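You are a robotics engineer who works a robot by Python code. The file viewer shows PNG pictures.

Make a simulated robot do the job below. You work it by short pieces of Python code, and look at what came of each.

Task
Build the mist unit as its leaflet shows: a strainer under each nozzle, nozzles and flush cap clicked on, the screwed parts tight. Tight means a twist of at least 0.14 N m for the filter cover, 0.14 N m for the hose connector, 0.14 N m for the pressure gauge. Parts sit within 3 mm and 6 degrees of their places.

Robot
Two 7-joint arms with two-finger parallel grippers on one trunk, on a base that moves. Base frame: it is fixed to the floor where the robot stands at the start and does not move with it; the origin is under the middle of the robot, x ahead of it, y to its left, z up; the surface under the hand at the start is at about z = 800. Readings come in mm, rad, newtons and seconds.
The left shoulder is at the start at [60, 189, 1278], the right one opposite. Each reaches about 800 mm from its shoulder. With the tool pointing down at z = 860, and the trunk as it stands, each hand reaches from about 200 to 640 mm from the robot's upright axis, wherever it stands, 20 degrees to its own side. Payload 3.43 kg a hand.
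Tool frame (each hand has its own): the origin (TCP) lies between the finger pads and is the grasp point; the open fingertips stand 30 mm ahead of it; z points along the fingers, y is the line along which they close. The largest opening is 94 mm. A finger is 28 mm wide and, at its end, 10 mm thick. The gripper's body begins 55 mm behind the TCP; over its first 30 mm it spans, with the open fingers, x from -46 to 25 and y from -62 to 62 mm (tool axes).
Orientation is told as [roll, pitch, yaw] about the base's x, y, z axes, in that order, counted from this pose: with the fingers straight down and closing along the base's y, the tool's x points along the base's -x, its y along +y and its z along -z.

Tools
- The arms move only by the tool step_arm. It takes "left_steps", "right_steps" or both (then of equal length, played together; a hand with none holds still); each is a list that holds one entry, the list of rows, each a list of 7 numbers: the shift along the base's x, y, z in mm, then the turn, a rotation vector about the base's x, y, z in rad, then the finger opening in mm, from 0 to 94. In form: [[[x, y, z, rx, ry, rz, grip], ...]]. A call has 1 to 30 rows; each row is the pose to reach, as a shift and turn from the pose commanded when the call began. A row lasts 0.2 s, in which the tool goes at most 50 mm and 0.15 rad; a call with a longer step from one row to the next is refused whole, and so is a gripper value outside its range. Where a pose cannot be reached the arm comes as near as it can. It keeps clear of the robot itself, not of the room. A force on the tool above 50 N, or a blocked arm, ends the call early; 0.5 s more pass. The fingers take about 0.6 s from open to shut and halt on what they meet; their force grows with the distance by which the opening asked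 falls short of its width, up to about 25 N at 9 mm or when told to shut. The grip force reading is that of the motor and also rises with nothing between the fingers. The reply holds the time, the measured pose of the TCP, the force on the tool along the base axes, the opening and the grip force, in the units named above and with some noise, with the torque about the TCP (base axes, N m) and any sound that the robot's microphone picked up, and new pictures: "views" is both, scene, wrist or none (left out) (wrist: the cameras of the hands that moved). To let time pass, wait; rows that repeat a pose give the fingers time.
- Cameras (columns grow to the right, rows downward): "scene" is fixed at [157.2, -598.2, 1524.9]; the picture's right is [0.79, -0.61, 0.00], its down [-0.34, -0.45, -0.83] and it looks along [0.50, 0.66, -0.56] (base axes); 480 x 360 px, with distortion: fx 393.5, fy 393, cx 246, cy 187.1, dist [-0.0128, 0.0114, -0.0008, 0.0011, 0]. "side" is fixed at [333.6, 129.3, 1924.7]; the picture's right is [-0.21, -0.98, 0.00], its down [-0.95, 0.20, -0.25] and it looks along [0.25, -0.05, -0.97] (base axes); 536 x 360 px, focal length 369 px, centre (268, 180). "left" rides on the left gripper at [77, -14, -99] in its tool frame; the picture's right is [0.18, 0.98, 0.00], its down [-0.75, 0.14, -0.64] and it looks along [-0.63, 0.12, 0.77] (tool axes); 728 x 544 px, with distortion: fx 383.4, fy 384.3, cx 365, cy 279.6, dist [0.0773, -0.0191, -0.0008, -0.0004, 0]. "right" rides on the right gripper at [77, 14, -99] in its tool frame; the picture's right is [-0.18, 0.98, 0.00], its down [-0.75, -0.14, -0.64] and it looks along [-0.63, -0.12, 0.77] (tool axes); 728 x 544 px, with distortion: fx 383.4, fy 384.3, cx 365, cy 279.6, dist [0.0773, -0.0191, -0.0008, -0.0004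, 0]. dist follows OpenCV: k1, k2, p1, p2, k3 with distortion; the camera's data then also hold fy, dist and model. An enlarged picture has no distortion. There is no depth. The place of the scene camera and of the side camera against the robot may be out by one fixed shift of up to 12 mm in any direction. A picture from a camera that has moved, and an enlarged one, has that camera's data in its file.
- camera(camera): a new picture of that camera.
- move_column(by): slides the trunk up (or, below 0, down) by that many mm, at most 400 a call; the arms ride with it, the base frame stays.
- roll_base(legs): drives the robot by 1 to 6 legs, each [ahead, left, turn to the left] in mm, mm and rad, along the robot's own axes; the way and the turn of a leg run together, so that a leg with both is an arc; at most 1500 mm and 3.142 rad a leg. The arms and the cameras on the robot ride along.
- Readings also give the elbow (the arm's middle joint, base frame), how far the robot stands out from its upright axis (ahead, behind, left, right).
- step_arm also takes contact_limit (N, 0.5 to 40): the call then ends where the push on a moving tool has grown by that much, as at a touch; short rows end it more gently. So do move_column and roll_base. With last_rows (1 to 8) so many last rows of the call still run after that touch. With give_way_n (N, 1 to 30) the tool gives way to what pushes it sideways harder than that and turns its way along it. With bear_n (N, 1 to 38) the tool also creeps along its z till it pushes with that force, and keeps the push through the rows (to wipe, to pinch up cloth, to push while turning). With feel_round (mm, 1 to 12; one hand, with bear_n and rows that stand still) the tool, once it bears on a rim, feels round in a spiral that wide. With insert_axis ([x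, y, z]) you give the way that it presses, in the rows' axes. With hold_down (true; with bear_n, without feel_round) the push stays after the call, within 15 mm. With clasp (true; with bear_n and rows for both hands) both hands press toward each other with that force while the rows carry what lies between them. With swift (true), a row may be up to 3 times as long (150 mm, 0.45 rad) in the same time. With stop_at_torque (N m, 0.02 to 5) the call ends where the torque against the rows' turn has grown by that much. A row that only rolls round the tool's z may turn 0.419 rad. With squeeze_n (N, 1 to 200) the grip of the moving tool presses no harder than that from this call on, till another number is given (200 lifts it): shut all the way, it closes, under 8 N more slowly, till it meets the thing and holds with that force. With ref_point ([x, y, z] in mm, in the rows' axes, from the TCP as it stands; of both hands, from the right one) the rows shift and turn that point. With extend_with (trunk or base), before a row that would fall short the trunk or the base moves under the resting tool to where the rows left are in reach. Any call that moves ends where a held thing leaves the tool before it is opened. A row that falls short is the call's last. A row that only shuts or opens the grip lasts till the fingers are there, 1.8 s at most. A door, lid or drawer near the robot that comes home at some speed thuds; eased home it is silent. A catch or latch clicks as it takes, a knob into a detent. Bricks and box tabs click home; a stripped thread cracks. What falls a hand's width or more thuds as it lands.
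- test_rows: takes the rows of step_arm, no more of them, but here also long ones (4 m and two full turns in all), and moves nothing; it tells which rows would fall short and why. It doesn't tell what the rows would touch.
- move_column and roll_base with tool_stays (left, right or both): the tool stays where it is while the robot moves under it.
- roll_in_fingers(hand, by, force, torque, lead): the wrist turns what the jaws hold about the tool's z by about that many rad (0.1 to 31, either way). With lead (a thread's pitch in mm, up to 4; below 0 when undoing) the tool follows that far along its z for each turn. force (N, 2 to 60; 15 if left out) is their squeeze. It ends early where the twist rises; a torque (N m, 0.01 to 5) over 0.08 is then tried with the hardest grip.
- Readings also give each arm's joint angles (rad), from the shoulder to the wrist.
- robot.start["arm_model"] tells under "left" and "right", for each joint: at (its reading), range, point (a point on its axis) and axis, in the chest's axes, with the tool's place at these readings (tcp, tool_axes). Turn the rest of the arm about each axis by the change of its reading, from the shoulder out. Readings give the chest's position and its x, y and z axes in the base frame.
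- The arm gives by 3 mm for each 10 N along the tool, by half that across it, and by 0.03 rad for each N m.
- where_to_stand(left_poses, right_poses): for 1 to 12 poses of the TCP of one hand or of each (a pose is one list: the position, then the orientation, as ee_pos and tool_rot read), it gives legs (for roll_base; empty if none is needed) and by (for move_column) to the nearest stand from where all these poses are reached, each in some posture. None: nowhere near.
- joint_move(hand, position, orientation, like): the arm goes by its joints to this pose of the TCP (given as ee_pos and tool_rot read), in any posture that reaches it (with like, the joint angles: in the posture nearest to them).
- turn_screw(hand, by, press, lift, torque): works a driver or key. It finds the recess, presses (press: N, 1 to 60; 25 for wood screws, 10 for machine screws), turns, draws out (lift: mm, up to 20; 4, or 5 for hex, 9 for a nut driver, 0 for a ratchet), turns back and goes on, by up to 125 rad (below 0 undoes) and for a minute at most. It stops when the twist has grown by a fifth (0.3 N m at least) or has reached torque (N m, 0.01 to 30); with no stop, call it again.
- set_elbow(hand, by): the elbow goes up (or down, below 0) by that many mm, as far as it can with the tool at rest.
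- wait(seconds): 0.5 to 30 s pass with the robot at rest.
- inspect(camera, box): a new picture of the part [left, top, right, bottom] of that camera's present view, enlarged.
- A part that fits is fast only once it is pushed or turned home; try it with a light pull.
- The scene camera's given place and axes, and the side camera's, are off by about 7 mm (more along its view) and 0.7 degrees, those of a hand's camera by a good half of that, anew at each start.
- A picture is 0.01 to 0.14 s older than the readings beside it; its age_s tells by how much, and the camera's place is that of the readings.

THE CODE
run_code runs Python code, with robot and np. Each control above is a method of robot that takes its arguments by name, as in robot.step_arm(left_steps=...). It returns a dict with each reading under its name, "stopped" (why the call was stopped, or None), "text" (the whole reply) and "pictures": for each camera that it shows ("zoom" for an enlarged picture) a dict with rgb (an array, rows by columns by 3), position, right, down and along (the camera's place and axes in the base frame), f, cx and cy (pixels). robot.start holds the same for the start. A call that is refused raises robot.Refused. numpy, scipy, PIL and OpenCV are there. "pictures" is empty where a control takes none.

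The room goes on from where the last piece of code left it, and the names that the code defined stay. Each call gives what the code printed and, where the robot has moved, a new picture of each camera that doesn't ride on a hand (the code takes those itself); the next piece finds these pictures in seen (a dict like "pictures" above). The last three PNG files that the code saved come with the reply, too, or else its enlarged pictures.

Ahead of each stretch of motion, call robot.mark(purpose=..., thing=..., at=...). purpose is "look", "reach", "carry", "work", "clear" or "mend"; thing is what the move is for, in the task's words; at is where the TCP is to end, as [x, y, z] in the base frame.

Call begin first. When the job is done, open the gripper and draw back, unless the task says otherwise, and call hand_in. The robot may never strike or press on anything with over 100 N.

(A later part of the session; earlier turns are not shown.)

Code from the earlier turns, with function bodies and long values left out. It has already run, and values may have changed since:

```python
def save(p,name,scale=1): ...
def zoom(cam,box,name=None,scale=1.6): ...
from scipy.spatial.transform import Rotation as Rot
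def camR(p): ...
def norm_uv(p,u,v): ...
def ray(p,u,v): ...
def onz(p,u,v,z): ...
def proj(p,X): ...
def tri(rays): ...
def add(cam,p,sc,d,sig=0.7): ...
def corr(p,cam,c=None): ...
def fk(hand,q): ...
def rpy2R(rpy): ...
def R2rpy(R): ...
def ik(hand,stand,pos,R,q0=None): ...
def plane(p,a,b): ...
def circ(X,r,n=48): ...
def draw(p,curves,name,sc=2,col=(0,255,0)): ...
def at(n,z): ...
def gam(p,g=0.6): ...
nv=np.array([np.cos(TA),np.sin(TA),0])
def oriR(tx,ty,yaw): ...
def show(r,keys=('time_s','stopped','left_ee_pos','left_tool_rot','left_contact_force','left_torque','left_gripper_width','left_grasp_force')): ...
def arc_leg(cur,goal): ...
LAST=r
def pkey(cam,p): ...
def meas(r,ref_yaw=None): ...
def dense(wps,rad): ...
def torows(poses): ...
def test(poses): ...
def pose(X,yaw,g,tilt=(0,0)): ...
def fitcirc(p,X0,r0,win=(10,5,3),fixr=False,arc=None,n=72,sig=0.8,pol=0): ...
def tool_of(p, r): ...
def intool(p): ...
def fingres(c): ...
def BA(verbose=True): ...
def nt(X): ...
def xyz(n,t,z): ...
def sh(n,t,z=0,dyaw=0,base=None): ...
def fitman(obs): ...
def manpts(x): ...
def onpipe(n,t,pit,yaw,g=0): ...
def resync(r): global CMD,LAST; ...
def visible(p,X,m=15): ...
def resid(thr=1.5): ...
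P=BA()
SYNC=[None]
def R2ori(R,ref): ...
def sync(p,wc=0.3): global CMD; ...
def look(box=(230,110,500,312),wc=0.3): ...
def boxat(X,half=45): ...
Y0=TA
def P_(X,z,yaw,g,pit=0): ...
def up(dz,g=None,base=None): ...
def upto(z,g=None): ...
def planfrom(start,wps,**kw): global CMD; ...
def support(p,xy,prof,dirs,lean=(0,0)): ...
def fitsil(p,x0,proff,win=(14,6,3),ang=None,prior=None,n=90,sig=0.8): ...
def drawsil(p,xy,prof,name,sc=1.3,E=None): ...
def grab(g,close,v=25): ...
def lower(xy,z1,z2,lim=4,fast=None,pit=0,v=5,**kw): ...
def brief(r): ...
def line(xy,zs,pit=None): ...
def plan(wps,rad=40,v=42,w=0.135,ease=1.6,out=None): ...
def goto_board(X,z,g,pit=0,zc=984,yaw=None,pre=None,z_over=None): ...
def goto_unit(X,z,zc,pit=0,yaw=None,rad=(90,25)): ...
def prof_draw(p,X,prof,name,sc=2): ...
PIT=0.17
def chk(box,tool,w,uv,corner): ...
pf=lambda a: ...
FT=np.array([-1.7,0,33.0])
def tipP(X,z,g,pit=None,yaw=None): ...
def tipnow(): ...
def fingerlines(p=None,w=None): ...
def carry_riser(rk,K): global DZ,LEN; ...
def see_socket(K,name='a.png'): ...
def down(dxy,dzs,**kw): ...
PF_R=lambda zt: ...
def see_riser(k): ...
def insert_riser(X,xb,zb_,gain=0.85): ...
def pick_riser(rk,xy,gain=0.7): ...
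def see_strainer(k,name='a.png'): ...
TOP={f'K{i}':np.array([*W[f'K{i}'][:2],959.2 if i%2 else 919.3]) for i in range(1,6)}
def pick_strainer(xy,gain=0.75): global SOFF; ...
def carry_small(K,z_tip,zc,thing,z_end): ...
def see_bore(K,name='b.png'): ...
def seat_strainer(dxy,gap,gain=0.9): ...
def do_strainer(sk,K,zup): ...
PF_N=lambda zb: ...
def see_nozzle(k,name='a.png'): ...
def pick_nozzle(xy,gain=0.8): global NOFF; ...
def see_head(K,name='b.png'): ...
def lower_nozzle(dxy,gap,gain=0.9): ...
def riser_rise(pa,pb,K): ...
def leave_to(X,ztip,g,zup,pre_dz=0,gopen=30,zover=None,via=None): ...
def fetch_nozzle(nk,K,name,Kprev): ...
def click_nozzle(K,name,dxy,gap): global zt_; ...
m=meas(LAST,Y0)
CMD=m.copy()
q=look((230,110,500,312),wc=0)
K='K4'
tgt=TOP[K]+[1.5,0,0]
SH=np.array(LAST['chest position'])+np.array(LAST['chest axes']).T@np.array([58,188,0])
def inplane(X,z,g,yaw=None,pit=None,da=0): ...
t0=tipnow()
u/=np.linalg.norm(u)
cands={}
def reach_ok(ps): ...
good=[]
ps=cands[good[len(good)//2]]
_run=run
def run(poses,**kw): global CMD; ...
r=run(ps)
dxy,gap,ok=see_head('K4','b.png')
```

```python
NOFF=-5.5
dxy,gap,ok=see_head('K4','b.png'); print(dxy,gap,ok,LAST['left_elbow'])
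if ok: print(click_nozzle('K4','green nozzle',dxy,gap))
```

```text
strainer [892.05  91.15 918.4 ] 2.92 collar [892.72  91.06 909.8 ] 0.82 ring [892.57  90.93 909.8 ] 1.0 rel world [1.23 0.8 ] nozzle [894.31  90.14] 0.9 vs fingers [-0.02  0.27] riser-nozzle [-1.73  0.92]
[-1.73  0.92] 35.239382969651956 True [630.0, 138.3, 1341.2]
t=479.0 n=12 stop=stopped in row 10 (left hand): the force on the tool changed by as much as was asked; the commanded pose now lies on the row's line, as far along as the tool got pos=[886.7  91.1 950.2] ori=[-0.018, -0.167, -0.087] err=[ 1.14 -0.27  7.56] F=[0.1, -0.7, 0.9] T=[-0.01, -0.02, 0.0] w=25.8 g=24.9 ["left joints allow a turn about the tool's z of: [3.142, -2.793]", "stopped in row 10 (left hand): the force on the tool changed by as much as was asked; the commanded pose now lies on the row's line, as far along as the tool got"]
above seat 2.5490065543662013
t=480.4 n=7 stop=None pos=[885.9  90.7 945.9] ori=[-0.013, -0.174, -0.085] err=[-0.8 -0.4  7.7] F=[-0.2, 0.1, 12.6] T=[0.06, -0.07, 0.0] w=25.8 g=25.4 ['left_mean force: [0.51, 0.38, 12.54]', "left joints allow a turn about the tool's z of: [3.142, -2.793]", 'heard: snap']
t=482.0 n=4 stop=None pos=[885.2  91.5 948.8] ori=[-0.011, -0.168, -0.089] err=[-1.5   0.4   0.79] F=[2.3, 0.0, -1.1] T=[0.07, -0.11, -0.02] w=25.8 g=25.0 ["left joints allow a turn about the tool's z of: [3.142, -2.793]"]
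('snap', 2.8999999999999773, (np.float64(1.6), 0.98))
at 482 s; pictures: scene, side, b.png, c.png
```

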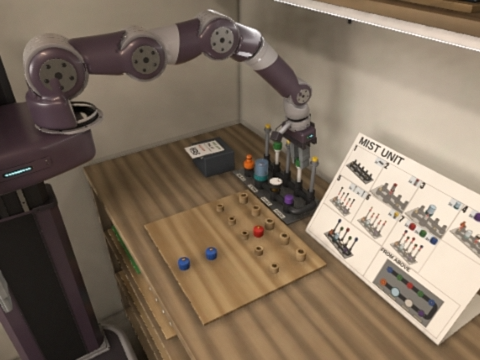

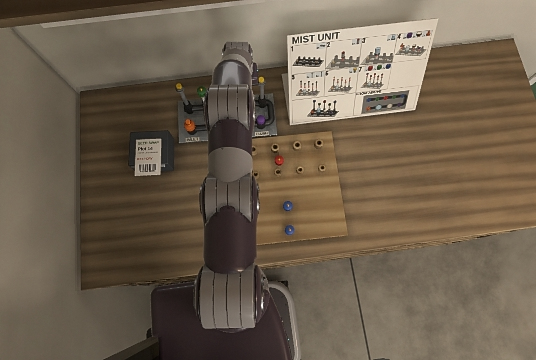

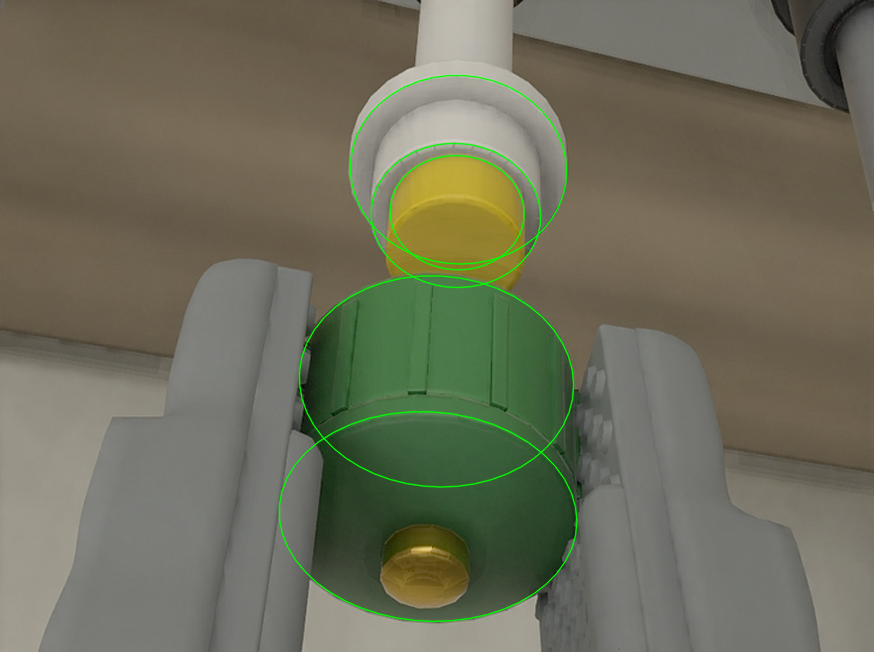

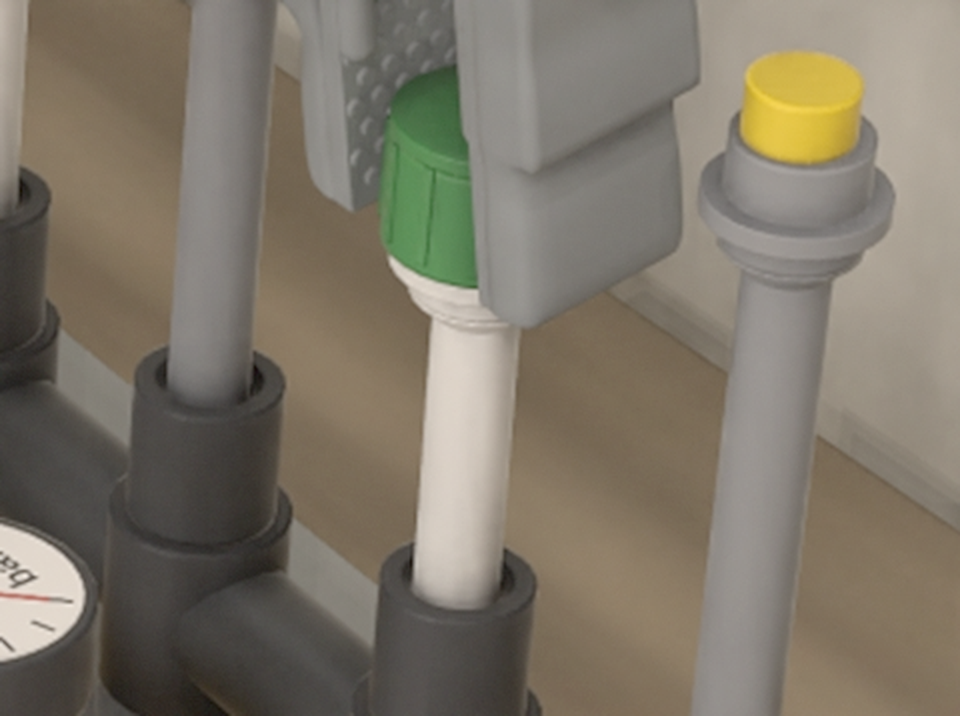

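```python
def run(poses,**kw):
    global CMD
    if np.linalg.norm(np.array(poses)[-1][:3]-CMD[:3])>80:
        tx=robot.test_rows(left_steps=[torows(np.array(poses))])['text']
        if 'every row' not in tx: raise RuntimeError('not run: '+tx)
    r=_run(poses,**kw)
    if 'out of reach' in r['text']:
        g=CMD[6]; CMD=meas(r,CMD[5]); CMD[6]=g; raise RuntimeError('fell short')
    return r
def fetch_nozzle(nk,K,name,Kprev,dz):
    global NOFF
    robot.mark(purpose='reach',thing=name,at=tipP(P[nk],810,40)[:3].round().tolist())
    zup=TOP[Kprev][2]+42; via=[TOP[Kprev]-60*nv+[0,0,36]] if TOP[Kprev][2]<940 else None
    r=leave_to(P[nk]+[2.6,0.6,0],842,40,zup,pre_dz=dz,gopen=38,zover=885,via=via); print(r['left_joint angles'])
    x,ok=see_nozzle(nk,'a.png')
    if not ok: return False,'see'
    ok,qg=pick_nozzle(x); NOFF=0.5*NOFF+0.5*(-5.7)
    if not ok: save(gam(qg),'b.png'); return False,'grip'
    r=carry_small(K,TOP[K][2]+31,1006 if TOP[K][2]>940 else 994,name,TOP[K][2]-3); print(r['left_joint angles'],r['left_elbow'])
    dxy,gap,ok=see_head(K,'b.png')
    return ok,(dxy,gap)
print('round trip',robot.test_rows(left_steps=[torows([upto(995),tipP(P['red'],885,40),tipP(P['red'],810,40),tipP(P['red'],870,40),tipP(TOP['K3'],1006,40),tipP(TOP['K3'],950,40)])])['text'])
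ok,info=fetch_nozzle('red','K3','red nozzle','K4',-2.6); print(ok,info)
if ok: print(click_nozzle('K3','red nozzle',*info))
```

```text
round trip every row is in reach
[[883.0, 165.0, 914.0], [883.0, 165.0, 913.0], [883.0, 165.0, 913.0], [883.0, 165.0, 926.0], [876.0, 165.0, 959.0], [837.0, 163.0, 956.0], [801.0, 152.0, 945.0], [769.0, 133.0, 930.0], [738.0, 114.0, 915.0], [707.0, 96.0, 900.0], [678.0, 78.0, 880.0], [676.0, 77.0, 856.0], [676.0, 77.0, 844.0], [676.0, 77.0, 842.0]]
t=485.6 n=14 stop=None pos=[672.4  19.5 875.8] ori=[-0.009, -0.165, -0.079] err=[-0.15 -1.03  1.56] F=[-0.2, 0.6, 0.4] T=[-0.01, 0.0, -0.02] w=39.8 g=0.2 ["left joints allow a turn about the tool's z of: [5.934, -2.269]"]
[1.15, 0.89, 0.798, 1.257, -1.012, 0.086, 1.433]
nozzle [679.58  20.61  13.7   20.  ] 0.9222222222222223 rel world [2.4  1.28] tip [679.56  19.15 842.77]
t=487.3 n=6 stop=None pos=[671.5  19.7 842. ] ori=[-0.01, -0.168, -0.086] err=[-0.84 -1.22 -0.04] F=[-0.2, -0.7, 0.7] T=[0.01, -0.04, 0.01] w=26.2 g=24.8 ['left_mean force: [0.3, -0.02, -0.3]', "left joints allow a turn about the tool's z of: [6.109, -2.269]"]
tip [678.59  20.09 810.23] bottom rel tip -6.0299549106986206
[[675.0, 77.0, 823.0], [677.0, 79.0, 861.0], [693.0, 90.0, 897.0], [715.0, 105.0, 928.0], [737.0, 121.0, 959.0], [765.0, 140.0, 982.0], [797.0, 163.0, 996.0], [830.0, 186.0, 1001.0], [862.0, 208.0, 1004.0], [881.0, 222.0, 1002.0], [885.0, 225.0, 992.0], [885.0, 225.0, 990.0]]
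t=490.2 n=12 stop=None pos=[ 893.3  151.4 1022.6] ori=[-0.01, -0.168, -0.086] err=[0.13 1.08 0.16] F=[-0.1, 0.3, 0.0] T=[-0.05, 0.04, 0.01] w=26.2 g=25.0 ["left joints allow a turn about the tool's z of: [2.967, -2.967]"]
[1.574, 1.332, -0.265, 1.203, 0.0, 0.7, -0.003] [627.1, 173.5, 1373.8]
strainer [900.74 150.05 958.3 ] 3.0 collar [901.34 150.59 949.7 ] 0.95 ring [901.2  150.54 949.7 ] 0.97 rel world [2.29 0.83] nozzle [902.5  150.58] 0.9 vs fingers [ 2.04 -0.16] riser-nozzle [-1.3  -0.03]
True (array([-1.3 , -0.03]), np.float64(34.58178253219967))
t=492.7 n=12 stop=stopped in row 10 (left hand): the force on the tool changed by as much as was asked; the commanded pose now lies on the row's line, as far along as the tool got pos=[890.6 151.5 992.5] ori=[-0.01, -0.168, -0.086] err=[-1.47  0.24  9.59] F=[0.3, 0.5, 1.0] T=[-0.03, -0.06, 0.03] w=26.2 g=24.7 ["left joints allow a turn about the tool's z of: [2.967, -2.967]", "stopped in row 10 (left hand): the force on the tool changed by as much as was asked; the commanded pose now lies on the row's line, as far along as the tool got"]
above seat 4.58414297267359
t=494.2 n=7 stop=None pos=[890.7 151.  988.5] ori=[-0.013, -0.179, -0.088] err=[ 0.1 -0.5  8. ] F=[0.3, 0.4, 12.3] T=[-0.01, -0.06, 0.04] w=26.2 g=24.7 ['left_mean force: [-0.19, -0.02, 12.51]', "left joints allow a turn about the tool's z of: [2.967, -2.967]", 'heard: snap']
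t=495.3 n=4 stop=None pos=[891.2 151.9 990.6] ori=[-0.014, -0.169, -0.088] err=[0.6  0.4  0.45] F=[1.0, 0.7, -0.2] T=[-0.03, -0.07, 0.01] w=26.2 g=25.4 ["left joints allow a turn about the tool's z of: [2.967, -2.967]"]
('snap', 2.1000000000000227, (np.float64(1.9), 0.98))
at 495 s; pictures: scene, side, a.png, b.png, c.png
```

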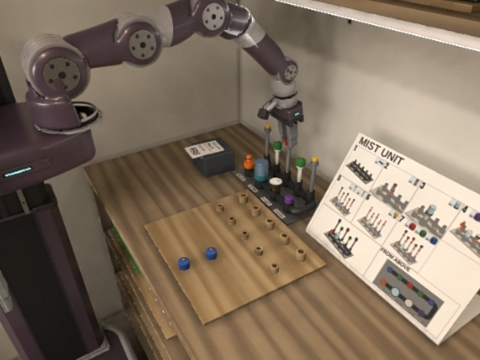

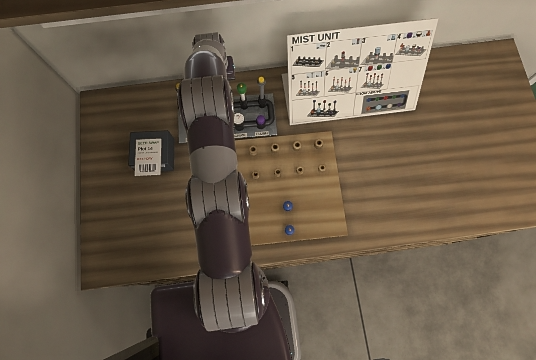

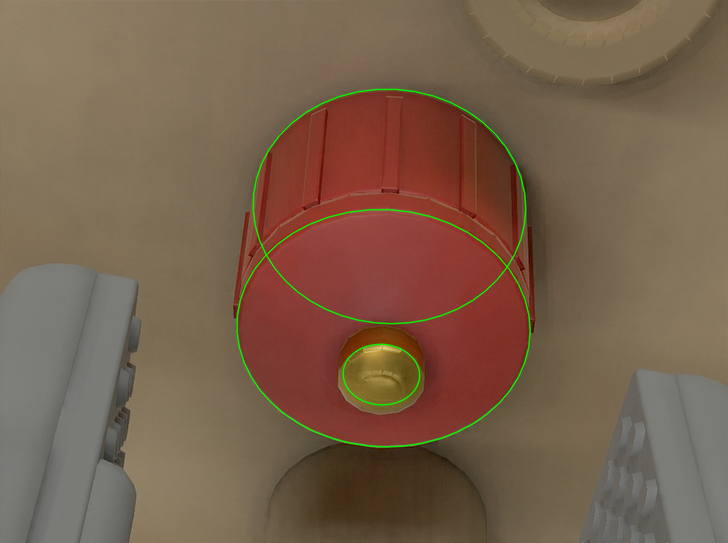

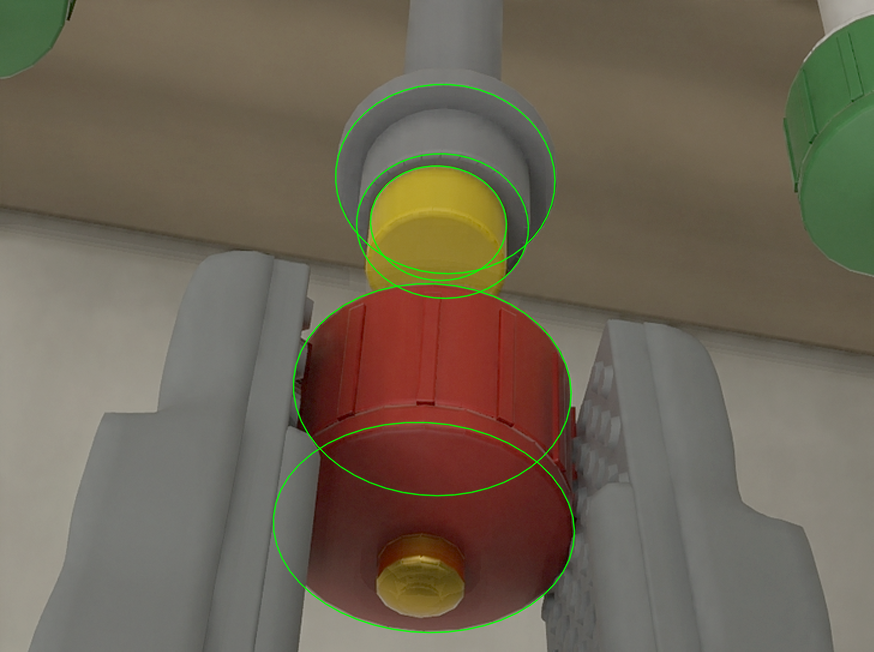

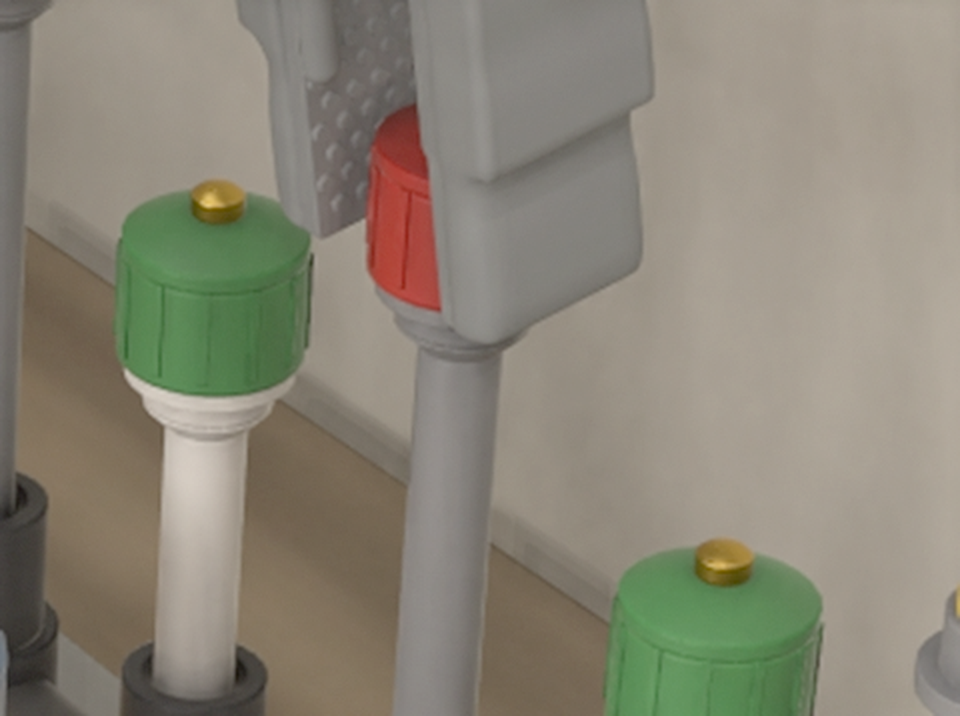

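```python
def az(X): return np.arctan2(X[1]-SH[1],X[0]-SH[0])
def yawA(X):
    r_=np.hypot(X[0]-SH[0],X[1]-SH[1]); s=np.clip((r_-440)/(570-440),0,1); s=s*s*(3-2*s)
    return az(X)*(1-s)+Y0*s
def tipA(X,z,g): return tipP(X,z,g,yaw=yawA(X))
def tipof(p): return p[:3]+oriR(*p[3:6])@FT
def planA(start,tips,rad,v=42,w=0.125,ease=1.6,out=3.4):
    """tips: [x,y,z,grip] of the fingertips; the hand swings with the shoulder"""
    t0=tipof(start); mk=lambda t:np.array([t[0],t[1],t[2],0,0,0,t[3]],float)
    D=dense([mk([*t0,start[6]])]+[mk(t) for t in tips],rad)
    D=np.array([tipA(d,d[2],d[6]) for d in D])
    s_=np.concatenate([[0],np.cumsum(np.linalg.norm(np.diff(D[:,:3],axis=0),axis=1))])
    D+=np.clip(1-s_/60,0,1)[:,None]*(start-D[0])
    d=np.diff(D,axis=0); c=np.maximum.reduce([np.linalg.norm(d[:,:3],axis=1)/v,np.linalg.norm(d[:,3:6],axis=1)/w,abs(d[:,6])/30,np.full(len(d),1e-9)])
    S=np.concatenate([[0],np.cumsum(c)]); L=S[-1]; n=1
    while True:
        k=np.arange(n)+0.5; sp=np.minimum(1,np.minimum(k/(ease+1e-4),((n-k)/(out+1e-4))**(1.5 if out>2.5 else 1)))
        if sp.sum()>=L: break
        n+=1
    ss=np.cumsum(sp)/sp.sum()*L
    return np.stack([np.interp(ss,S,D[:,j]) for j in range(7)],1)
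def path_to(start,X,pre_dz,zup):
    pre=[up(pre_dz*0.7,base=start),up(pre_dz,base=start)]; o=up(pre_dz,38,base=start); pre.append(o); t0=tipof(o)
    return np.vstack([pre,planA(o,[[t0[0],t0[1],zup,38],[X[0],X[1],885,40],[X[0],X[1],842,40]],[14,18])])
def path_carry(start,K):
    t0=tipof(start); tgt=TOP[K]+[1.5,0,0]; g=start[6]; n0=nt(t0)[0]; n1=nt(tgt)[0]; f=np.clip((760-n0)/(n1-n0),0.3,0.8); m=t0*(1-f)+tgt*f
    return planA(start,[[t0[0],t0[1],t0[2]+60,g],[m[0],m[1],994,g],[tgt[0],tgt[1],1006,g],[tgt[0],tgt[1],TOP[K][2]+31,g]],[35,70,20],out=3.6)
def rot2(v,a): return np.array([v[0]*np.cos(a)-v[1]*np.sin(a),v[0]*np.sin(a)+v[1]*np.cos(a),0])
XB={k:P[k]+rot2([2.6,0.6],(az(P[k])-Y0)*0.5) for k in ('blue1','blue2')}
pa_=path_to(CMD,XB['blue2'],-2.7,1001); g_=tipA(XB['blue2'],809.8,0); pb_=path_carry(g_,'K1')
for ps in (pa_,pb_): print(len(ps),[np.r_[tipof(p).round(),round(p[5],2)].tolist() for p in ps])
test(pa_); test(np.vstack([pa_[4::2],pa_[-1],g_,pb_]))
s_=tipA(TOP['K1'],TOP['K1'][2]-1,0); pc_=path_to(s_,XB['blue1'],-2.7,1001); g2=tipA(XB['blue1'],809.8,0); pd_=path_carry(g2,'K5')
for ps in (pc_,pd_): print(len(ps),[np.r_[tipof(p).round(),round(p[5],2)].tolist() for p in ps])
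test(np.vstack([up(45),up(45,base=s_),pc_[5::2],pc_[-1],g2,pd_]))
```

```text
18 [[898.0, 151.0, 956.0, -0.09], [898.0, 151.0, 955.0, -0.09], [898.0, 151.0, 955.0, -0.09], [898.0, 151.0, 967.0, -0.09], [889.0, 148.0, 998.0, -0.08], [853.0, 136.0, 987.0, -0.14], [817.0, 123.0, 975.0, -0.2], [782.0, 111.0, 964.0, -0.25], [746.0, 99.0, 953.0, -0.31], [710.0, 87.0, 941.0, -0.37], [675.0, 75.0, 930.0, -0.43], [639.0, 62.0, 919.0, -0.49], [603.0, 50.0, 908.0, -0.55], [568.0, 38.0, 896.0, -0.6], [535.0, 27.0, 880.0, -0.68], [532.0, 26.0, 856.0, -0.69], [532.0, 26.0, 844.0, -0.69], [532.0, 26.0, 842.0, -0.69]]
16 [[532.0, 26.0, 823.0, -0.69], [537.0, 29.0, 860.0, -0.67], [563.0, 46.0, 886.0, -0.57], [595.0, 66.0, 902.0, -0.48], [628.0, 86.0, 918.0, -0.39], [660.0, 107.0, 934.0, -0.3], [692.0, 127.0, 951.0, -0.22], [724.0, 148.0, 967.0, -0.13], [757.0, 168.0, 981.0, -0.07], [791.0, 190.0, 991.0, -0.03], [825.0, 211.0, 998.0, -0.03], [859.0, 233.0, 1001.0, -0.06], [892.0, 254.0, 1004.0, -0.08], [912.0, 266.0, 1002.0, -0.08], [916.0, 269.0, 992.0, -0.08], [916.0, 269.0, 990.0, -0.08]]
every row is in reach
left hand would fall short: row 17, 18, 19, 20, 21, 22, 23, 24, 25 (row 17: the arm can't take that pose from this posture; short by 16.0 mm and 0.035 rad; another posture of the arm reaches the last pose; with extend_with the robot looks for a place from which the rows are in reach)
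21 [[914.0, 269.0, 956.0, -0.08], [914.0, 269.0, 956.0, -0.08], [914.0, 269.0, 956.0, -0.08], [914.0, 269.0, 968.0, -0.08], [905.0, 264.0, 998.0, -0.08], [871.0, 247.0, 990.0, -0.14], [836.0, 229.0, 981.0, -0.19], [802.0, 211.0, 972.0, -0.25], [767.0, 194.0, 963.0, -0.31], [732.0, 176.0, 955.0, -0.36], [698.0, 159.0, 946.0, -0.42], [663.0, 141.0, 937.0, -0.48], [629.0, 123.0, 928.0, -0.53], [594.0, 106.0, 919.0, -0.59], [560.0, 88.0, 911.0, -0.65], [525.0, 71.0, 902.0, -0.7], [491.0, 53.0, 893.0, -0.76], [462.0, 39.0, 880.0, -0.85], [459.0, 37.0, 856.0, -0.86], [459.0, 37.0, 844.0, -0.86], [459.0, 37.0, 842.0, -0.86]]
16 [[459.0, 37.0, 822.0, -0.86], [464.0, 37.0, 858.0, -0.85], [492.0, 37.0, 883.0, -0.76], [529.0, 36.0, 898.0, -0.7], [565.0, 36.0, 913.0, -0.64], [601.0, 35.0, 927.0, -0.58], [638.0, 34.0, 942.0, -0.52], [674.0, 34.0, 957.0, -0.46], [710.0, 33.0, 971.0, -0.4], [747.0, 33.0, 984.0, -0.36], [784.0, 32.0, 994.0, -0.25], [822.0, 32.0, 1000.0, -0.14], [859.0, 31.0, 1003.0, -0.09], [881.0, 31.0, 1001.0, -0.08], [885.0, 31.0, 992.0, -0.08], [885.0, 31.0, 990.0, -0.08]]
left hand would fall short: row 9, 10, 11, 12, 13, 14, 15, 21 (row 9: joint 3, 5, 7 at its end (1 is at the shoulder); short by 39.0 mm and 0.07 rad; another posture of the arm reaches the last pose; with extend_with the robot looks for a place from which the rows are in reach)
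at 495 s; pictures: scene, side
```

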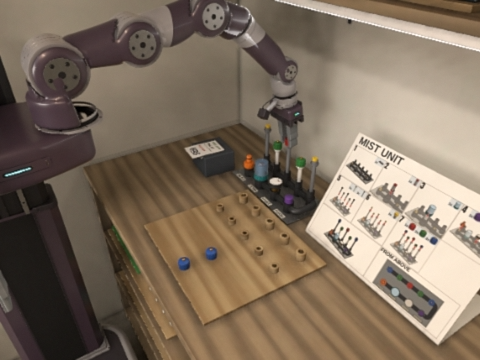

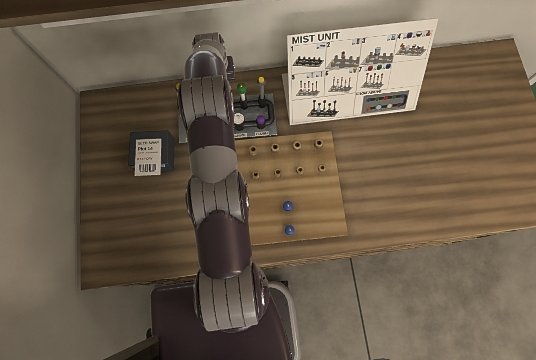

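```python
OFF=0
def yawA(X):
    r_=np.hypot(X[0]-SH[0],X[1]-SH[1]); s=np.clip((r_-470)/(570-470),0,1); s=s*s*(3-2*s)
    return (az(X)+OFF)*(1-s)+Y0*s
def tt(ps): return robot.test_rows(left_steps=[torows(ps)])['text'][:150]
for OFF in (-0.3,-0.2,-0.1,-0.05,-0.02,0,0.02,0.05,0.1,0.2,0.3):
    pa_=path_to(CMD,XB['blue2'],-2.7,1001); g_=tipA(XB['blue2'],809.8,0); pb_=path_carry(g_,'K1')
    ps=np.vstack([pa_[4:-3],g_,pb_])
    print(OFF,len(ps),tt(pa_),'|',tt(ps[:30]))
print(LAST['text'])
```

```text
-0.3 28 every row is in reach | every row is in reach
-0.2 28 every row is in reach | left hand would fall short: row 20 (row 20: the arm can't take that pose from this posture; short by 17.0 mm and 0.035 rad; another posture of the arm
-0.1 28 every row is in reach | left hand would fall short: row 20 (row 20: the arm can't take that pose from this posture; short by 17.0 mm and 0.035 rad; another posture of the arm
-0.05 28 every row is in reach | left hand would fall short: row 12, 13, 20 (row 12: joint 3, 5 at its end (1 is at the shoulder); short by 24.0 mm and 0.017 rad; another posture of t
-0.02 28 every row is in reach | left hand would fall short: row 12, 20 (row 12: joint 3, 5 at its end (1 is at the shoulder); short by 12.0 mm and 0.017 rad; another posture of the a
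0 28 every row is in reach | left hand would fall short: row 20, 21, 22, 23, 24, 25, 26, 27, 28 (row 20: the arm can't take that pose from this posture; short by 16.0 mm and 0.035
0.02 28 every row is in reach | left hand would fall short: row 20 (row 20: the arm can't take that pose from this posture; short by 16.0 mm and 0.035 rad; another posture of the arm
0.05 28 every row is in reach | every row is in reach
0.1 28 every row is in reach | left hand would fall short: row 20, 21, 22, 23, 24, 25, 26, 27, 28 (row 20: the arm can't take that pose from this posture; short by 17.0 mm and 0.035
0.2 28 every row is in reach | left hand would fall short: row 20, 21, 22, 23, 24, 25, 26, 27, 28 (row 20: the arm can't take that pose from this posture; short by 18.0 mm and 0.035
0.3 29 every row is in reach | every row is in reach
time_s: 495.3
left_ee_pos: [891.2, 151.9, 990.6]
left_tool_rot: [0.001, -0.17, -0.088]
left_contact_force: [1.0, 0.7, -0.2]
left_torque: [-0.03, -0.07, 0.01]
left_gripper_width: 26.2
left_grasp_force: 25.4
left_joint angles: [1.574, 1.388, -0.236, 1.166, 0.002, 0.649, -0.005]
left_elbow: [634.4, 174.4, 1353.7]
right_ee_pos: [54.5, -66.0, 1064.1]
right_tool_rot: [-0.001, 0.003, -1.658]
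right_contact_force: [0.0, 0.4, -0.3]
right_torque: [-0.01, 0.0, 0.03]
right_gripper_width: 94.1
right_grasp_force: 0.1
right_joint angles: [-0.442, 0.267, 0.66, 1.861, 0.003, 0.356, 0.44]
right_elbow: [8.1, 53.2, 1508.1]
left joints allow a turn about the tool's z of: [2.967, -2.967]
trunk travel left (down, up): [-863.0, 127.0]
robot x, y, heading: [134.1, 276.3, -1.662]
stands out: [398.0, 256.0, 799.0, 273.0]
chest position: [138.1, 272.1, 1290.1]
chest axes: [[-0.0848, -0.9964, -0.0004], [0.9964, -0.0848, -0.0022], [0.0022, -0.0006, 1.0]]
at 495 s; pictures: scene, side
```

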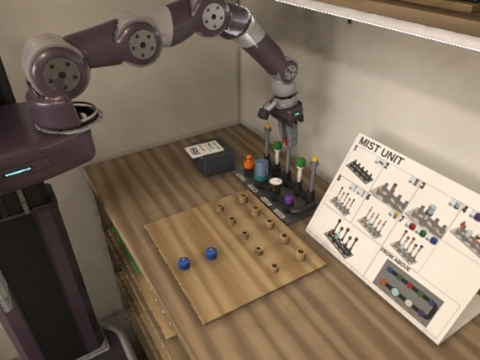

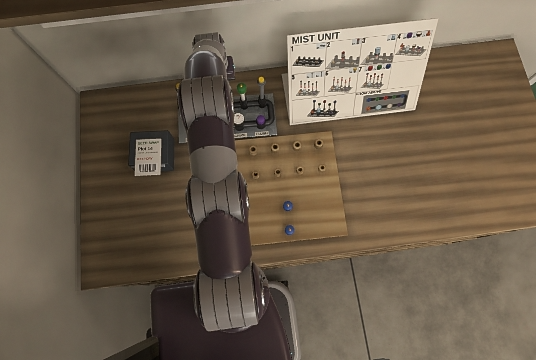

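```python
def code(t): 
    return 'ok' if 'every row' in t else t.split('short:')[1][:28]
for nk,K in (('blue2','K1'),('blue1','K1'),('blue2','K5'),('blue1','K5')):
    out=[]
    for OFF in (-0.7,-0.6,-0.5,-0.4,-0.3,0.03,0.05,0.07,0.3,0.4,0.5,0.6,0.7):
        pa_=path_to(CMD,XB[nk],-2.7,1001); g_=tipA(XB[nk],809.8,0); pb_=path_carry(g_,K)
        ps=np.vstack([pa_[4:-3],g_,pb_])
        out.append((OFF,len(ps),code(tt(ps[:30]))))
    print(nk,K,out)
```

```text
blue2 K1 [(-0.7, 31, 'ok'), (-0.6, 29, 'ok'), (-0.5, 29, 'ok'), (-0.4, 28, 'ok'), (-0.3, 28, 'ok'), (0.03, 28, 'ok'), (0.05, 28, 'ok'), (0.07, 28, 'ok'), (0.3, 29, 'ok'), (0.4, 29, 'ok'), (0.5, 30, 'ok'), (0.6, 31, 'ok'), (0.7, 32, 'ok')]
blue1 K1 [(-0.7, 34, ' row 13, 14, 15, 16, 17 (row'), (-0.6, 33, ' row 13, 14, 15, 16, 17 (row'), (-0.5, 31, ' row 12, 13, 14, 15, 16 (row'), (-0.4, 31, ' row 12, 13, 14, 15, 16 (row'), (-0.3, 31, ' row 12, 13, 14, 15, 16 (row'), (0.03, 31, ' row 11, 12, 13, 14, 15, 16,'), (0.05, 31, ' row 11, 12, 13, 14, 15, 16,'), (0.07, 31, ' row 11, 12, 13, 14, 15, 16,'), (0.3, 31, ' row 24, 25, 26, 27, 28, 29,'), (0.4, 32, ' row 25, 26, 27, 28, 29, 30 '), (0.5, 33, ' row 12, 13, 14, 15, 16 (row'), (0.6, 34, ' row 12, 13, 14, 15, 16 (row'), (0.7, 34, ' row 12, 13, 14, 15, 16 (row')]
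blue2 K5 [(-0.7, 32, 'ok'), (-0.6, 31, 'ok'), (-0.5, 30, 'ok'), (-0.4, 29, 'ok'), (-0.3, 28, 'ok'), (0.03, 26, 'ok'), (0.05, 26, 'ok'), (0.07, 26, 'ok'), (0.3, 26, 'ok'), (0.4, 26, 'ok'), (0.5, 26, 'ok'), (0.6, 26, 'ok'), (0.7, 27, 'ok')]
blue1 K5 [(-0.7, 35, ' row 13, 14, 15, 16 (row 13:'), (-0.6, 34, ' row 13, 14, 15, 16 (row 13:'), (-0.5, 32, ' row 12, 13, 14, 15 (row 12:'), (-0.4, 32, ' row 12, 13, 14, 15 (row 12:'), (-0.3, 31, ' row 12, 13, 14, 15 (row 12:'), (0.03, 29, ' row 11, 12, 13, 14, 15, 16,'), (0.05, 29, ' row 11, 12, 13, 14, 15, 16,'), (0.07, 29, ' row 11, 12, 13, 14, 15, 16,'), (0.3, 29, ' row 22, 23, 24, 25, 26, 27,'), (0.4, 29, ' row 24, 25, 26, 27, 28, 29 '), (0.5, 29, ' row 12, 13, 14, 15 (row 12:'), (0.6, 29, ' row 12, 13, 14, 15 (row 12:'), (0.7, 30, ' row 12, 13, 14, 15 (row 12:')]
at 495 s; pictures: scene, side
```

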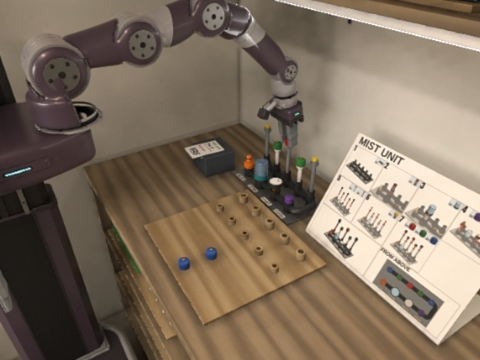

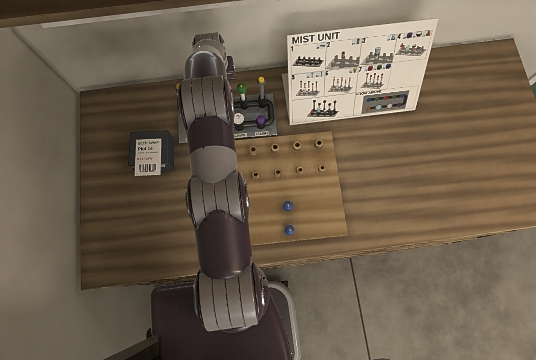

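```python
def tt(ps): return robot.test_rows(left_steps=[torows(ps)])['text']
for OFF in (-0.4,0.05,0.3,0.4,0.6):
    pa_=path_to(CMD,XB['blue1'],-2.7,1001); g_=tipA(XB['blue1'],809.8,0); pb_=path_carry(g_,'K5')
    ps=np.vstack([pa_[4:-3],g_,pb_]); print(OFF,len(pa_[4:-3])+1,tt(ps[:30]))
keepP=PIT
for PIT in (0.12,0.08,0.04,0.0,-0.04):
    out=[]
    for OFF in (-0.4,0.05,0.2,0.3,0.4,0.6,0.78):
        pa_=path_to(CMD,XB['blue1'],-2.7,1001); g_=tipA(XB['blue1'],809.8,0); pb_=path_carry(g_,'K5')
        ps=np.vstack([pa_[4:-3],g_,pb_]); out.append((OFF,len(ps),code(tt(ps[:30]))))
    print(PIT,out)
PIT=keepP
```

```text
-0.4 13 left hand would fall short: row 12, 13, 14, 15 (row 12: joint 3, 7 at its end (1 is at the shoulder); short by 26.0 mm and 0.07 rad; another posture of the arm reaches the last pose; with extend_with the robot looks for a place from which the rows are in reach)
0.05 13 left hand would fall short: row 11, 12, 13, 14, 15, 16, 22, 23, 24, 25, 26, 27, 28, 29 (row 11: joint 3, 5 at its end (1 is at the shoulder); short by 12.0 mm and 0.017 rad; another posture of the arm reaches the last pose; with extend_with the robot looks for a place from which the rows are in reach)
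0.3 13 left hand would fall short: row 22, 23, 24, 25, 26, 27, 28, 29 (row 22: the arm can't take that pose from this posture; short by 35.0 mm and 0.052 rad; another posture of the arm reaches the last pose; with extend_with the robot looks for a place from which the rows are in reach)
0.4 13 left hand would fall short: row 24, 25, 26, 27, 28, 29 (row 24: joint 5 at its end (1 is at the shoulder); short by 38.0 mm and 0.017 rad; another posture of the arm reaches the last pose; with extend_with the robot looks for a place from which the rows are in reach)
0.6 13 left hand would fall short: row 12, 13, 14, 15 (row 12: joint 3, 7 at its end (1 is at the shoulder); short by 30.0 mm and 0.052 rad; another posture of the arm reaches the last pose; with extend_with the robot looks for a place from which the rows are in reach)
0.12 [(-0.4, 31, ' row 12, 13, 14, 15 (row 12:'), (0.05, 29, ' row 12, 13, 14, 15, 21, 22,'), (0.2, 29, ' row 21, 22, 23, 24, 25, 26,'), (0.3, 29, ' row 21, 22, 23, 24, 25, 26,'), (0.4, 29, ' row 21, 22, 23, 24, 25, 26,'), (0.6, 29, ' row 12, 13, 14, 15 (row 12:'), (0.78, 30, ' row 13, 14, 15 (row 13: joi')]
0.08 [(-0.4, 31, ' row 13, 14, 20 (row 13: joi'), (0.05, 29, 'ok'), (0.2, 29, ' row 21, 22, 23, 24, 25, 26,'), (0.3, 29, ' row 21, 22, 23, 24, 25, 26,'), (0.4, 29, ' row 20, 21, 22, 23, 24, 25,'), (0.6, 29, ' row 13, 14, 20 (row 13: joi'), (0.78, 30, ' row 13, 14, 15 (row 13: joi')]
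0.04 [(-0.4, 31, ' row 13, 14, 20, 29, 30 (row'), (0.05, 29, ' row 13, 14, 20, 21, 22, 23,'), (0.2, 29, ' row 27, 28, 29 (row 27: joi'), (0.3, 29, ' row 20, 27, 28, 29 (row 20:'), (0.4, 29, ' row 20, 21, 22, 23, 24, 25,'), (0.6, 29, ' row 13, 14, 20, 27, 28, 29 '), (0.78, 30, ' row 13, 14, 20, 28, 29, 30 ')]
0.0 [(-0.4, 31, ' row 19, 28, 29, 30 (row 19:'), (0.05, 29, ' row 20, 26, 27, 28, 29 (row'), (0.2, 29, ' row 20, 21, 22, 23, 24, 25,'), (0.3, 29, ' row 20, 21, 22, 23, 24, 25,'), (0.4, 29, ' row 26, 27, 28, 29 (row 26:'), (0.6, 29, ' row 26, 27, 28, 29 (row 26:'), (0.78, 30, ' row 27, 28, 29, 30 (row 27:')]
-0.04 [(-0.4, 31, ' row 1, 27, 28, 29, 30 (row '), (0.05, 29, ' row 1, 26, 27, 28, 29 (row '), (0.2, 29, ' row 1, 19, 20, 21, 22, 23, '), (0.3, 29, ' row 1, 26, 27, 28, 29 (row '), (0.4, 29, ' row 1, 26, 27, 28, 29 (row '), (0.6, 29, ' row 1, 26, 27, 28, 29 (row '), (0.78, 30, ' row 1, 27, 28, 29, 30 (row ')]
at 495 s; pictures: scene, side
```

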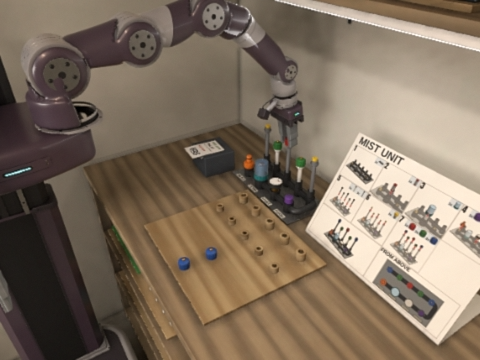

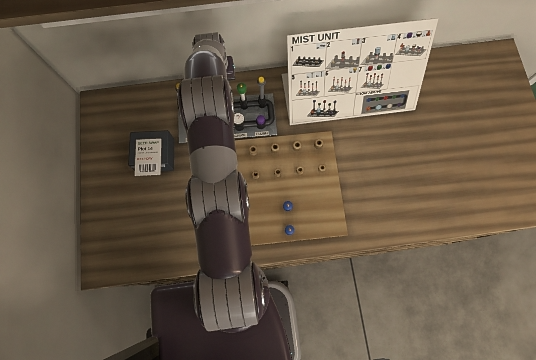

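```python
import re
def j7_after(ps,sgn=1):
    """how far the hand could still roll at the end of these rows (test only)"""
    rows=torows(np.array(ps)); Rc=oriR(*CMD[3:6]); Re=oriR(*ps[-1][3:6]); n=len(rows); m=min(12,30-n); st=6.0/m
    for k in range(1,m+1):
        Rk=Re@Rot.from_euler('z',sgn*st*k).as_matrix(); rows.append(rows[n-1][:3]+Rot.from_matrix(Rk@Rc.T).as_rotvec().tolist()+[rows[n-1][6]])
    t=robot.test_rows(left_steps=[rows])['text']
    if 'every row' in t: return 'all'
    k=int(re.search(r'row (\d+)',t).group(1))
    return round((k-n-0.5)*st,1) if k>n else 'short%d'%k
for nk in ('blue2','blue1'):
    out=[]
    for OFF in (-0.4,-0.2,-0.1,-0.05,0,0.03,0.05,0.07,0.1,0.15,0.2,0.3,0.4,0.6):
        pa_=path_to(CMD,XB[nk],-2.7,1001); g_=tipA(XB[nk],809.8,0)
        out.append((OFF,j7_after(np.vstack([pa_[3:-2],g_]))))
    print(nk,out)
```

```text
blue2 [(-0.4, 0.2), (-0.2, 0.2), (-0.1, 0.2), (-0.05, 'short14'), (0, 0.2), (0.03, 'all'), (0.05, 'all'), (0.07, 'all'), (0.1, 'all'), (0.15, 'all'), (0.2, 'all'), (0.3, 2.8), (0.4, 2.8), (0.6, 3.2)]
blue1 [(-0.4, 'short13'), (-0.2, 'short13'), (-0.1, 'short13'), (-0.05, 'short13'), (0, 'short12'), (0.03, 'short12'), (0.05, 'short12'), (0.07, 'short12'), (0.1, 'short12'), (0.15, 2.8), (0.2, 2.8), (0.3, 2.8), (0.4, 2.8), (0.6, 'short13')]
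at 495 s; pictures: scene, side
```

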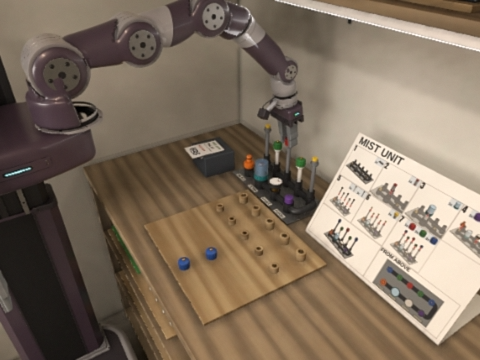

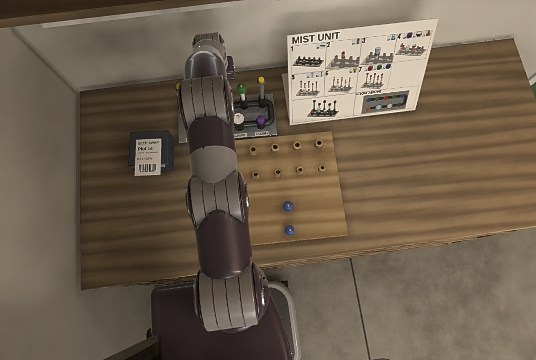

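```python
from scipy.interpolate import PchipInterpolator
YF=None
def rad_(X): return np.hypot(X[0]-SH[0],X[1]-SH[1])
def yawA(X): return float(YF(X))
def prof(X0,y0,X1,y1,da=None,rc=400):
    """yaw as a function of the distance from the shoulder: y0 at X0 (near), y1 at X1 (far), the arm's azimuth + da at rc"""
    r0,r1=rad_(X0)+15,rad_(X1)-25
    if da is None: f=PchipInterpolator([r0,r1],[y0,y1])
    else:
        L=np.linspace(0,1,200)[:,None]*(np.array(X1[:2])-X0[:2])+X0[:2]; Xc=L[np.argmin(abs(rad_(L.T)-rc))]
        f=PchipInterpolator([r0,rc,r1],[y0,az(Xc)+da,y1])
    return lambda X:f(np.clip(rad_(X),r0,r1))
for nk,K,OFFs in (('blue2','K1',(0.4,0.6)),('blue2','K5',(0.4,0.6)),('blue1','K1',(0.3,0.4)),('blue1','K5',(0.3,0.4))):
    for OFF in OFFs:
        X=XB[nk]; yp=az(X)+OFF; YF=prof(X,yp,tipnow(),Y0); pa_=path_to(CMD,X,-2.7,1001); g_=tipA(X,809.8,0); out=[]
        for da in (None,-0.4,-0.3,-0.2,-0.1,0,0.1,0.2,0.3,0.4):
            YF=prof(X,yp,TOP[K],Y0,da); pb_=path_carry(g_,K); ps=np.vstack([pa_[4:-3],g_,pb_[:-2]])
            out.append((da,code(tt(ps[:30]))[:7]))
        print(nk,K,OFF,round(yp,2),len(ps),j7_after(np.vstack([pa_[3:-2],g_])),out)
```

```text
blue2 K1 0.4 -0.29 26 2.8 [(None, ' row 21'), (-0.4, ' row 23'), (-0.3, ' row 22'), (-0.2, ' row 22'), (-0.1, ' row 21'), (0, ' row 21'), (0.1, ' row 20'), (0.2, ' row 20'), (0.3, 'ok'), (0.4, 'ok')]
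blue2 K1 0.6 -0.09 26 3.2 [(None, ' row 20'), (-0.4, ' row 23'), (-0.3, ' row 22'), (-0.2, ' row 22'), (-0.1, ' row 21'), (0, ' row 21'), (0.1, ' row 20'), (0.2, ' row 20'), (0.3, 'ok'), (0.4, 'ok')]
blue2 K5 0.4 -0.29 24 2.8 [(None, ' row 19'), (-0.4, ' row 21'), (-0.3, ' row 21'), (-0.2, ' row 20'), (-0.1, ' row 20'), (0, ' row 19'), (0.1, ' row 19'), (0.2, ' row 19'), (0.3, 'ok'), (0.4, 'ok')]
blue2 K5 0.6 -0.09 24 3.2 [(None, 'ok'), (-0.4, ' row 23'), (-0.3, ' row 22'), (-0.2, ' row 21'), (-0.1, ' row 20'), (0, ' row 19'), (0.1, ' row 19'), (0.2, ' row 19'), (0.3, 'ok'), (0.4, 'ok')]
blue1 K1 0.3 -0.56 30 2.8 [(None, ' row 24'), (-0.4, ' row 25'), (-0.3, ' row 24'), (-0.2, ' row 23'), (-0.1, ' row 23'), (0, ' row 23'), (0.1, 'ok'), (0.2, ' row 22'), (0.3, ' row 22'), (0.4, ' row 25')]
blue1 K1 0.4 -0.46 29 2.8 [(None, ' row 23'), (-0.4, ' row 25'), (-0.3, ' row 24'), (-0.2, ' row 23'), (-0.1, ' row 23'), (0, 'ok'), (0.1, ' row 23'), (0.2, ' row 23'), (0.3, ' row 23'), (0.4, ' row 25')]
blue1 K5 0.3 -0.56 27 2.8 [(None, ' row 22'), (-0.4, ' row 23'), (-0.3, ' row 23'), (-0.2, ' row 21'), (-0.1, ' row 22'), (0, 'ok'), (0.1, ' row 22'), (0.2, ' row 22'), (0.3, ' row 22'), (0.4, ' row 23')]
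blue1 K5 0.4 -0.46 27 2.8 [(None, ' row 22'), (-0.4, ' row 23'), (-0.3, ' row 21'), (-0.2, ' row 21'), (-0.1, 'ok'), (0, 'ok'), (0.1, ' row 22'), (0.2, ' row 22'), (0.3, ' row 22'), (0.4, ' row 23')]
at 495 s; pictures: scene, side
```

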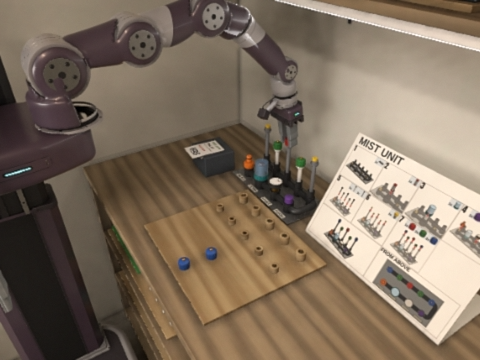

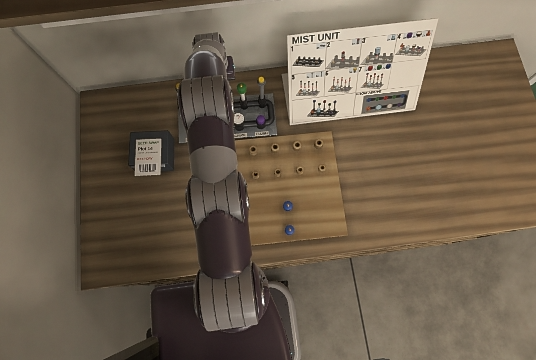

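```python
X=P['blue2']+[2.6,0.6,0]; YF=prof(X,Y0,tipnow(),Y0)
robot.mark(purpose='reach',thing='blue nozzle',at=tipP(X,810,40)[:3].round().tolist())
r=run(path_to(CMD,X,-2.7,1001)); print(r['left_joint angles'])
x,ok=see_nozzle('blue2','a.png')
if ok and reach_ok(plan([tipP(x,809.8,38)],v=16)):
    ok,qg=pick_nozzle(x); NOFF=0.5*NOFF+0.5*(-5.7); save(gam(qg),'b.png'); print(ok,LAST['left_joint angles'])
```

```text
t=500.1 n=18 stop=None pos=[525.6  27.8 875.5] ori=[-0.017, -0.17, -0.081] err=[0.94 0.59 1.26] F=[0.4, 0.4, -0.3] T=[0.0, -0.01, 0.02] w=39.2 g=0.1 ["left joints allow a turn about the tool's z of: [6.283, -0.349]"]
[0.885, 0.312, 1.681, 1.054, -1.932, 0.113, 2.618]
nozzle [531.79  27.2   13.87  19.62] 0.9777777777777777 rel world [2.5  1.19] tip [533.16  26.45 842.58]
t=501.8 n=6 stop=None pos=[524.4  26.6 842. ] ori=[-0.011, -0.168, -0.079] err=[-0.43 -1.06 -0.04] F=[-0.6, -0.8, -0.7] T=[-0.02, 0.01, -0.04] w=25.8 g=25.2 ['left_mean force: [-0.29, -0.47, -0.12]', "left joints allow a turn about the tool's z of: [6.283, -0.175]"]
tip [532.04  26.66 809.95] bottom rel tip -5.747346916931178
True [0.88, 0.483, 1.674, 0.915, -2.084, 0.124, 2.775]
at 502 s; pictures: scene, side, a.png, b.png
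```

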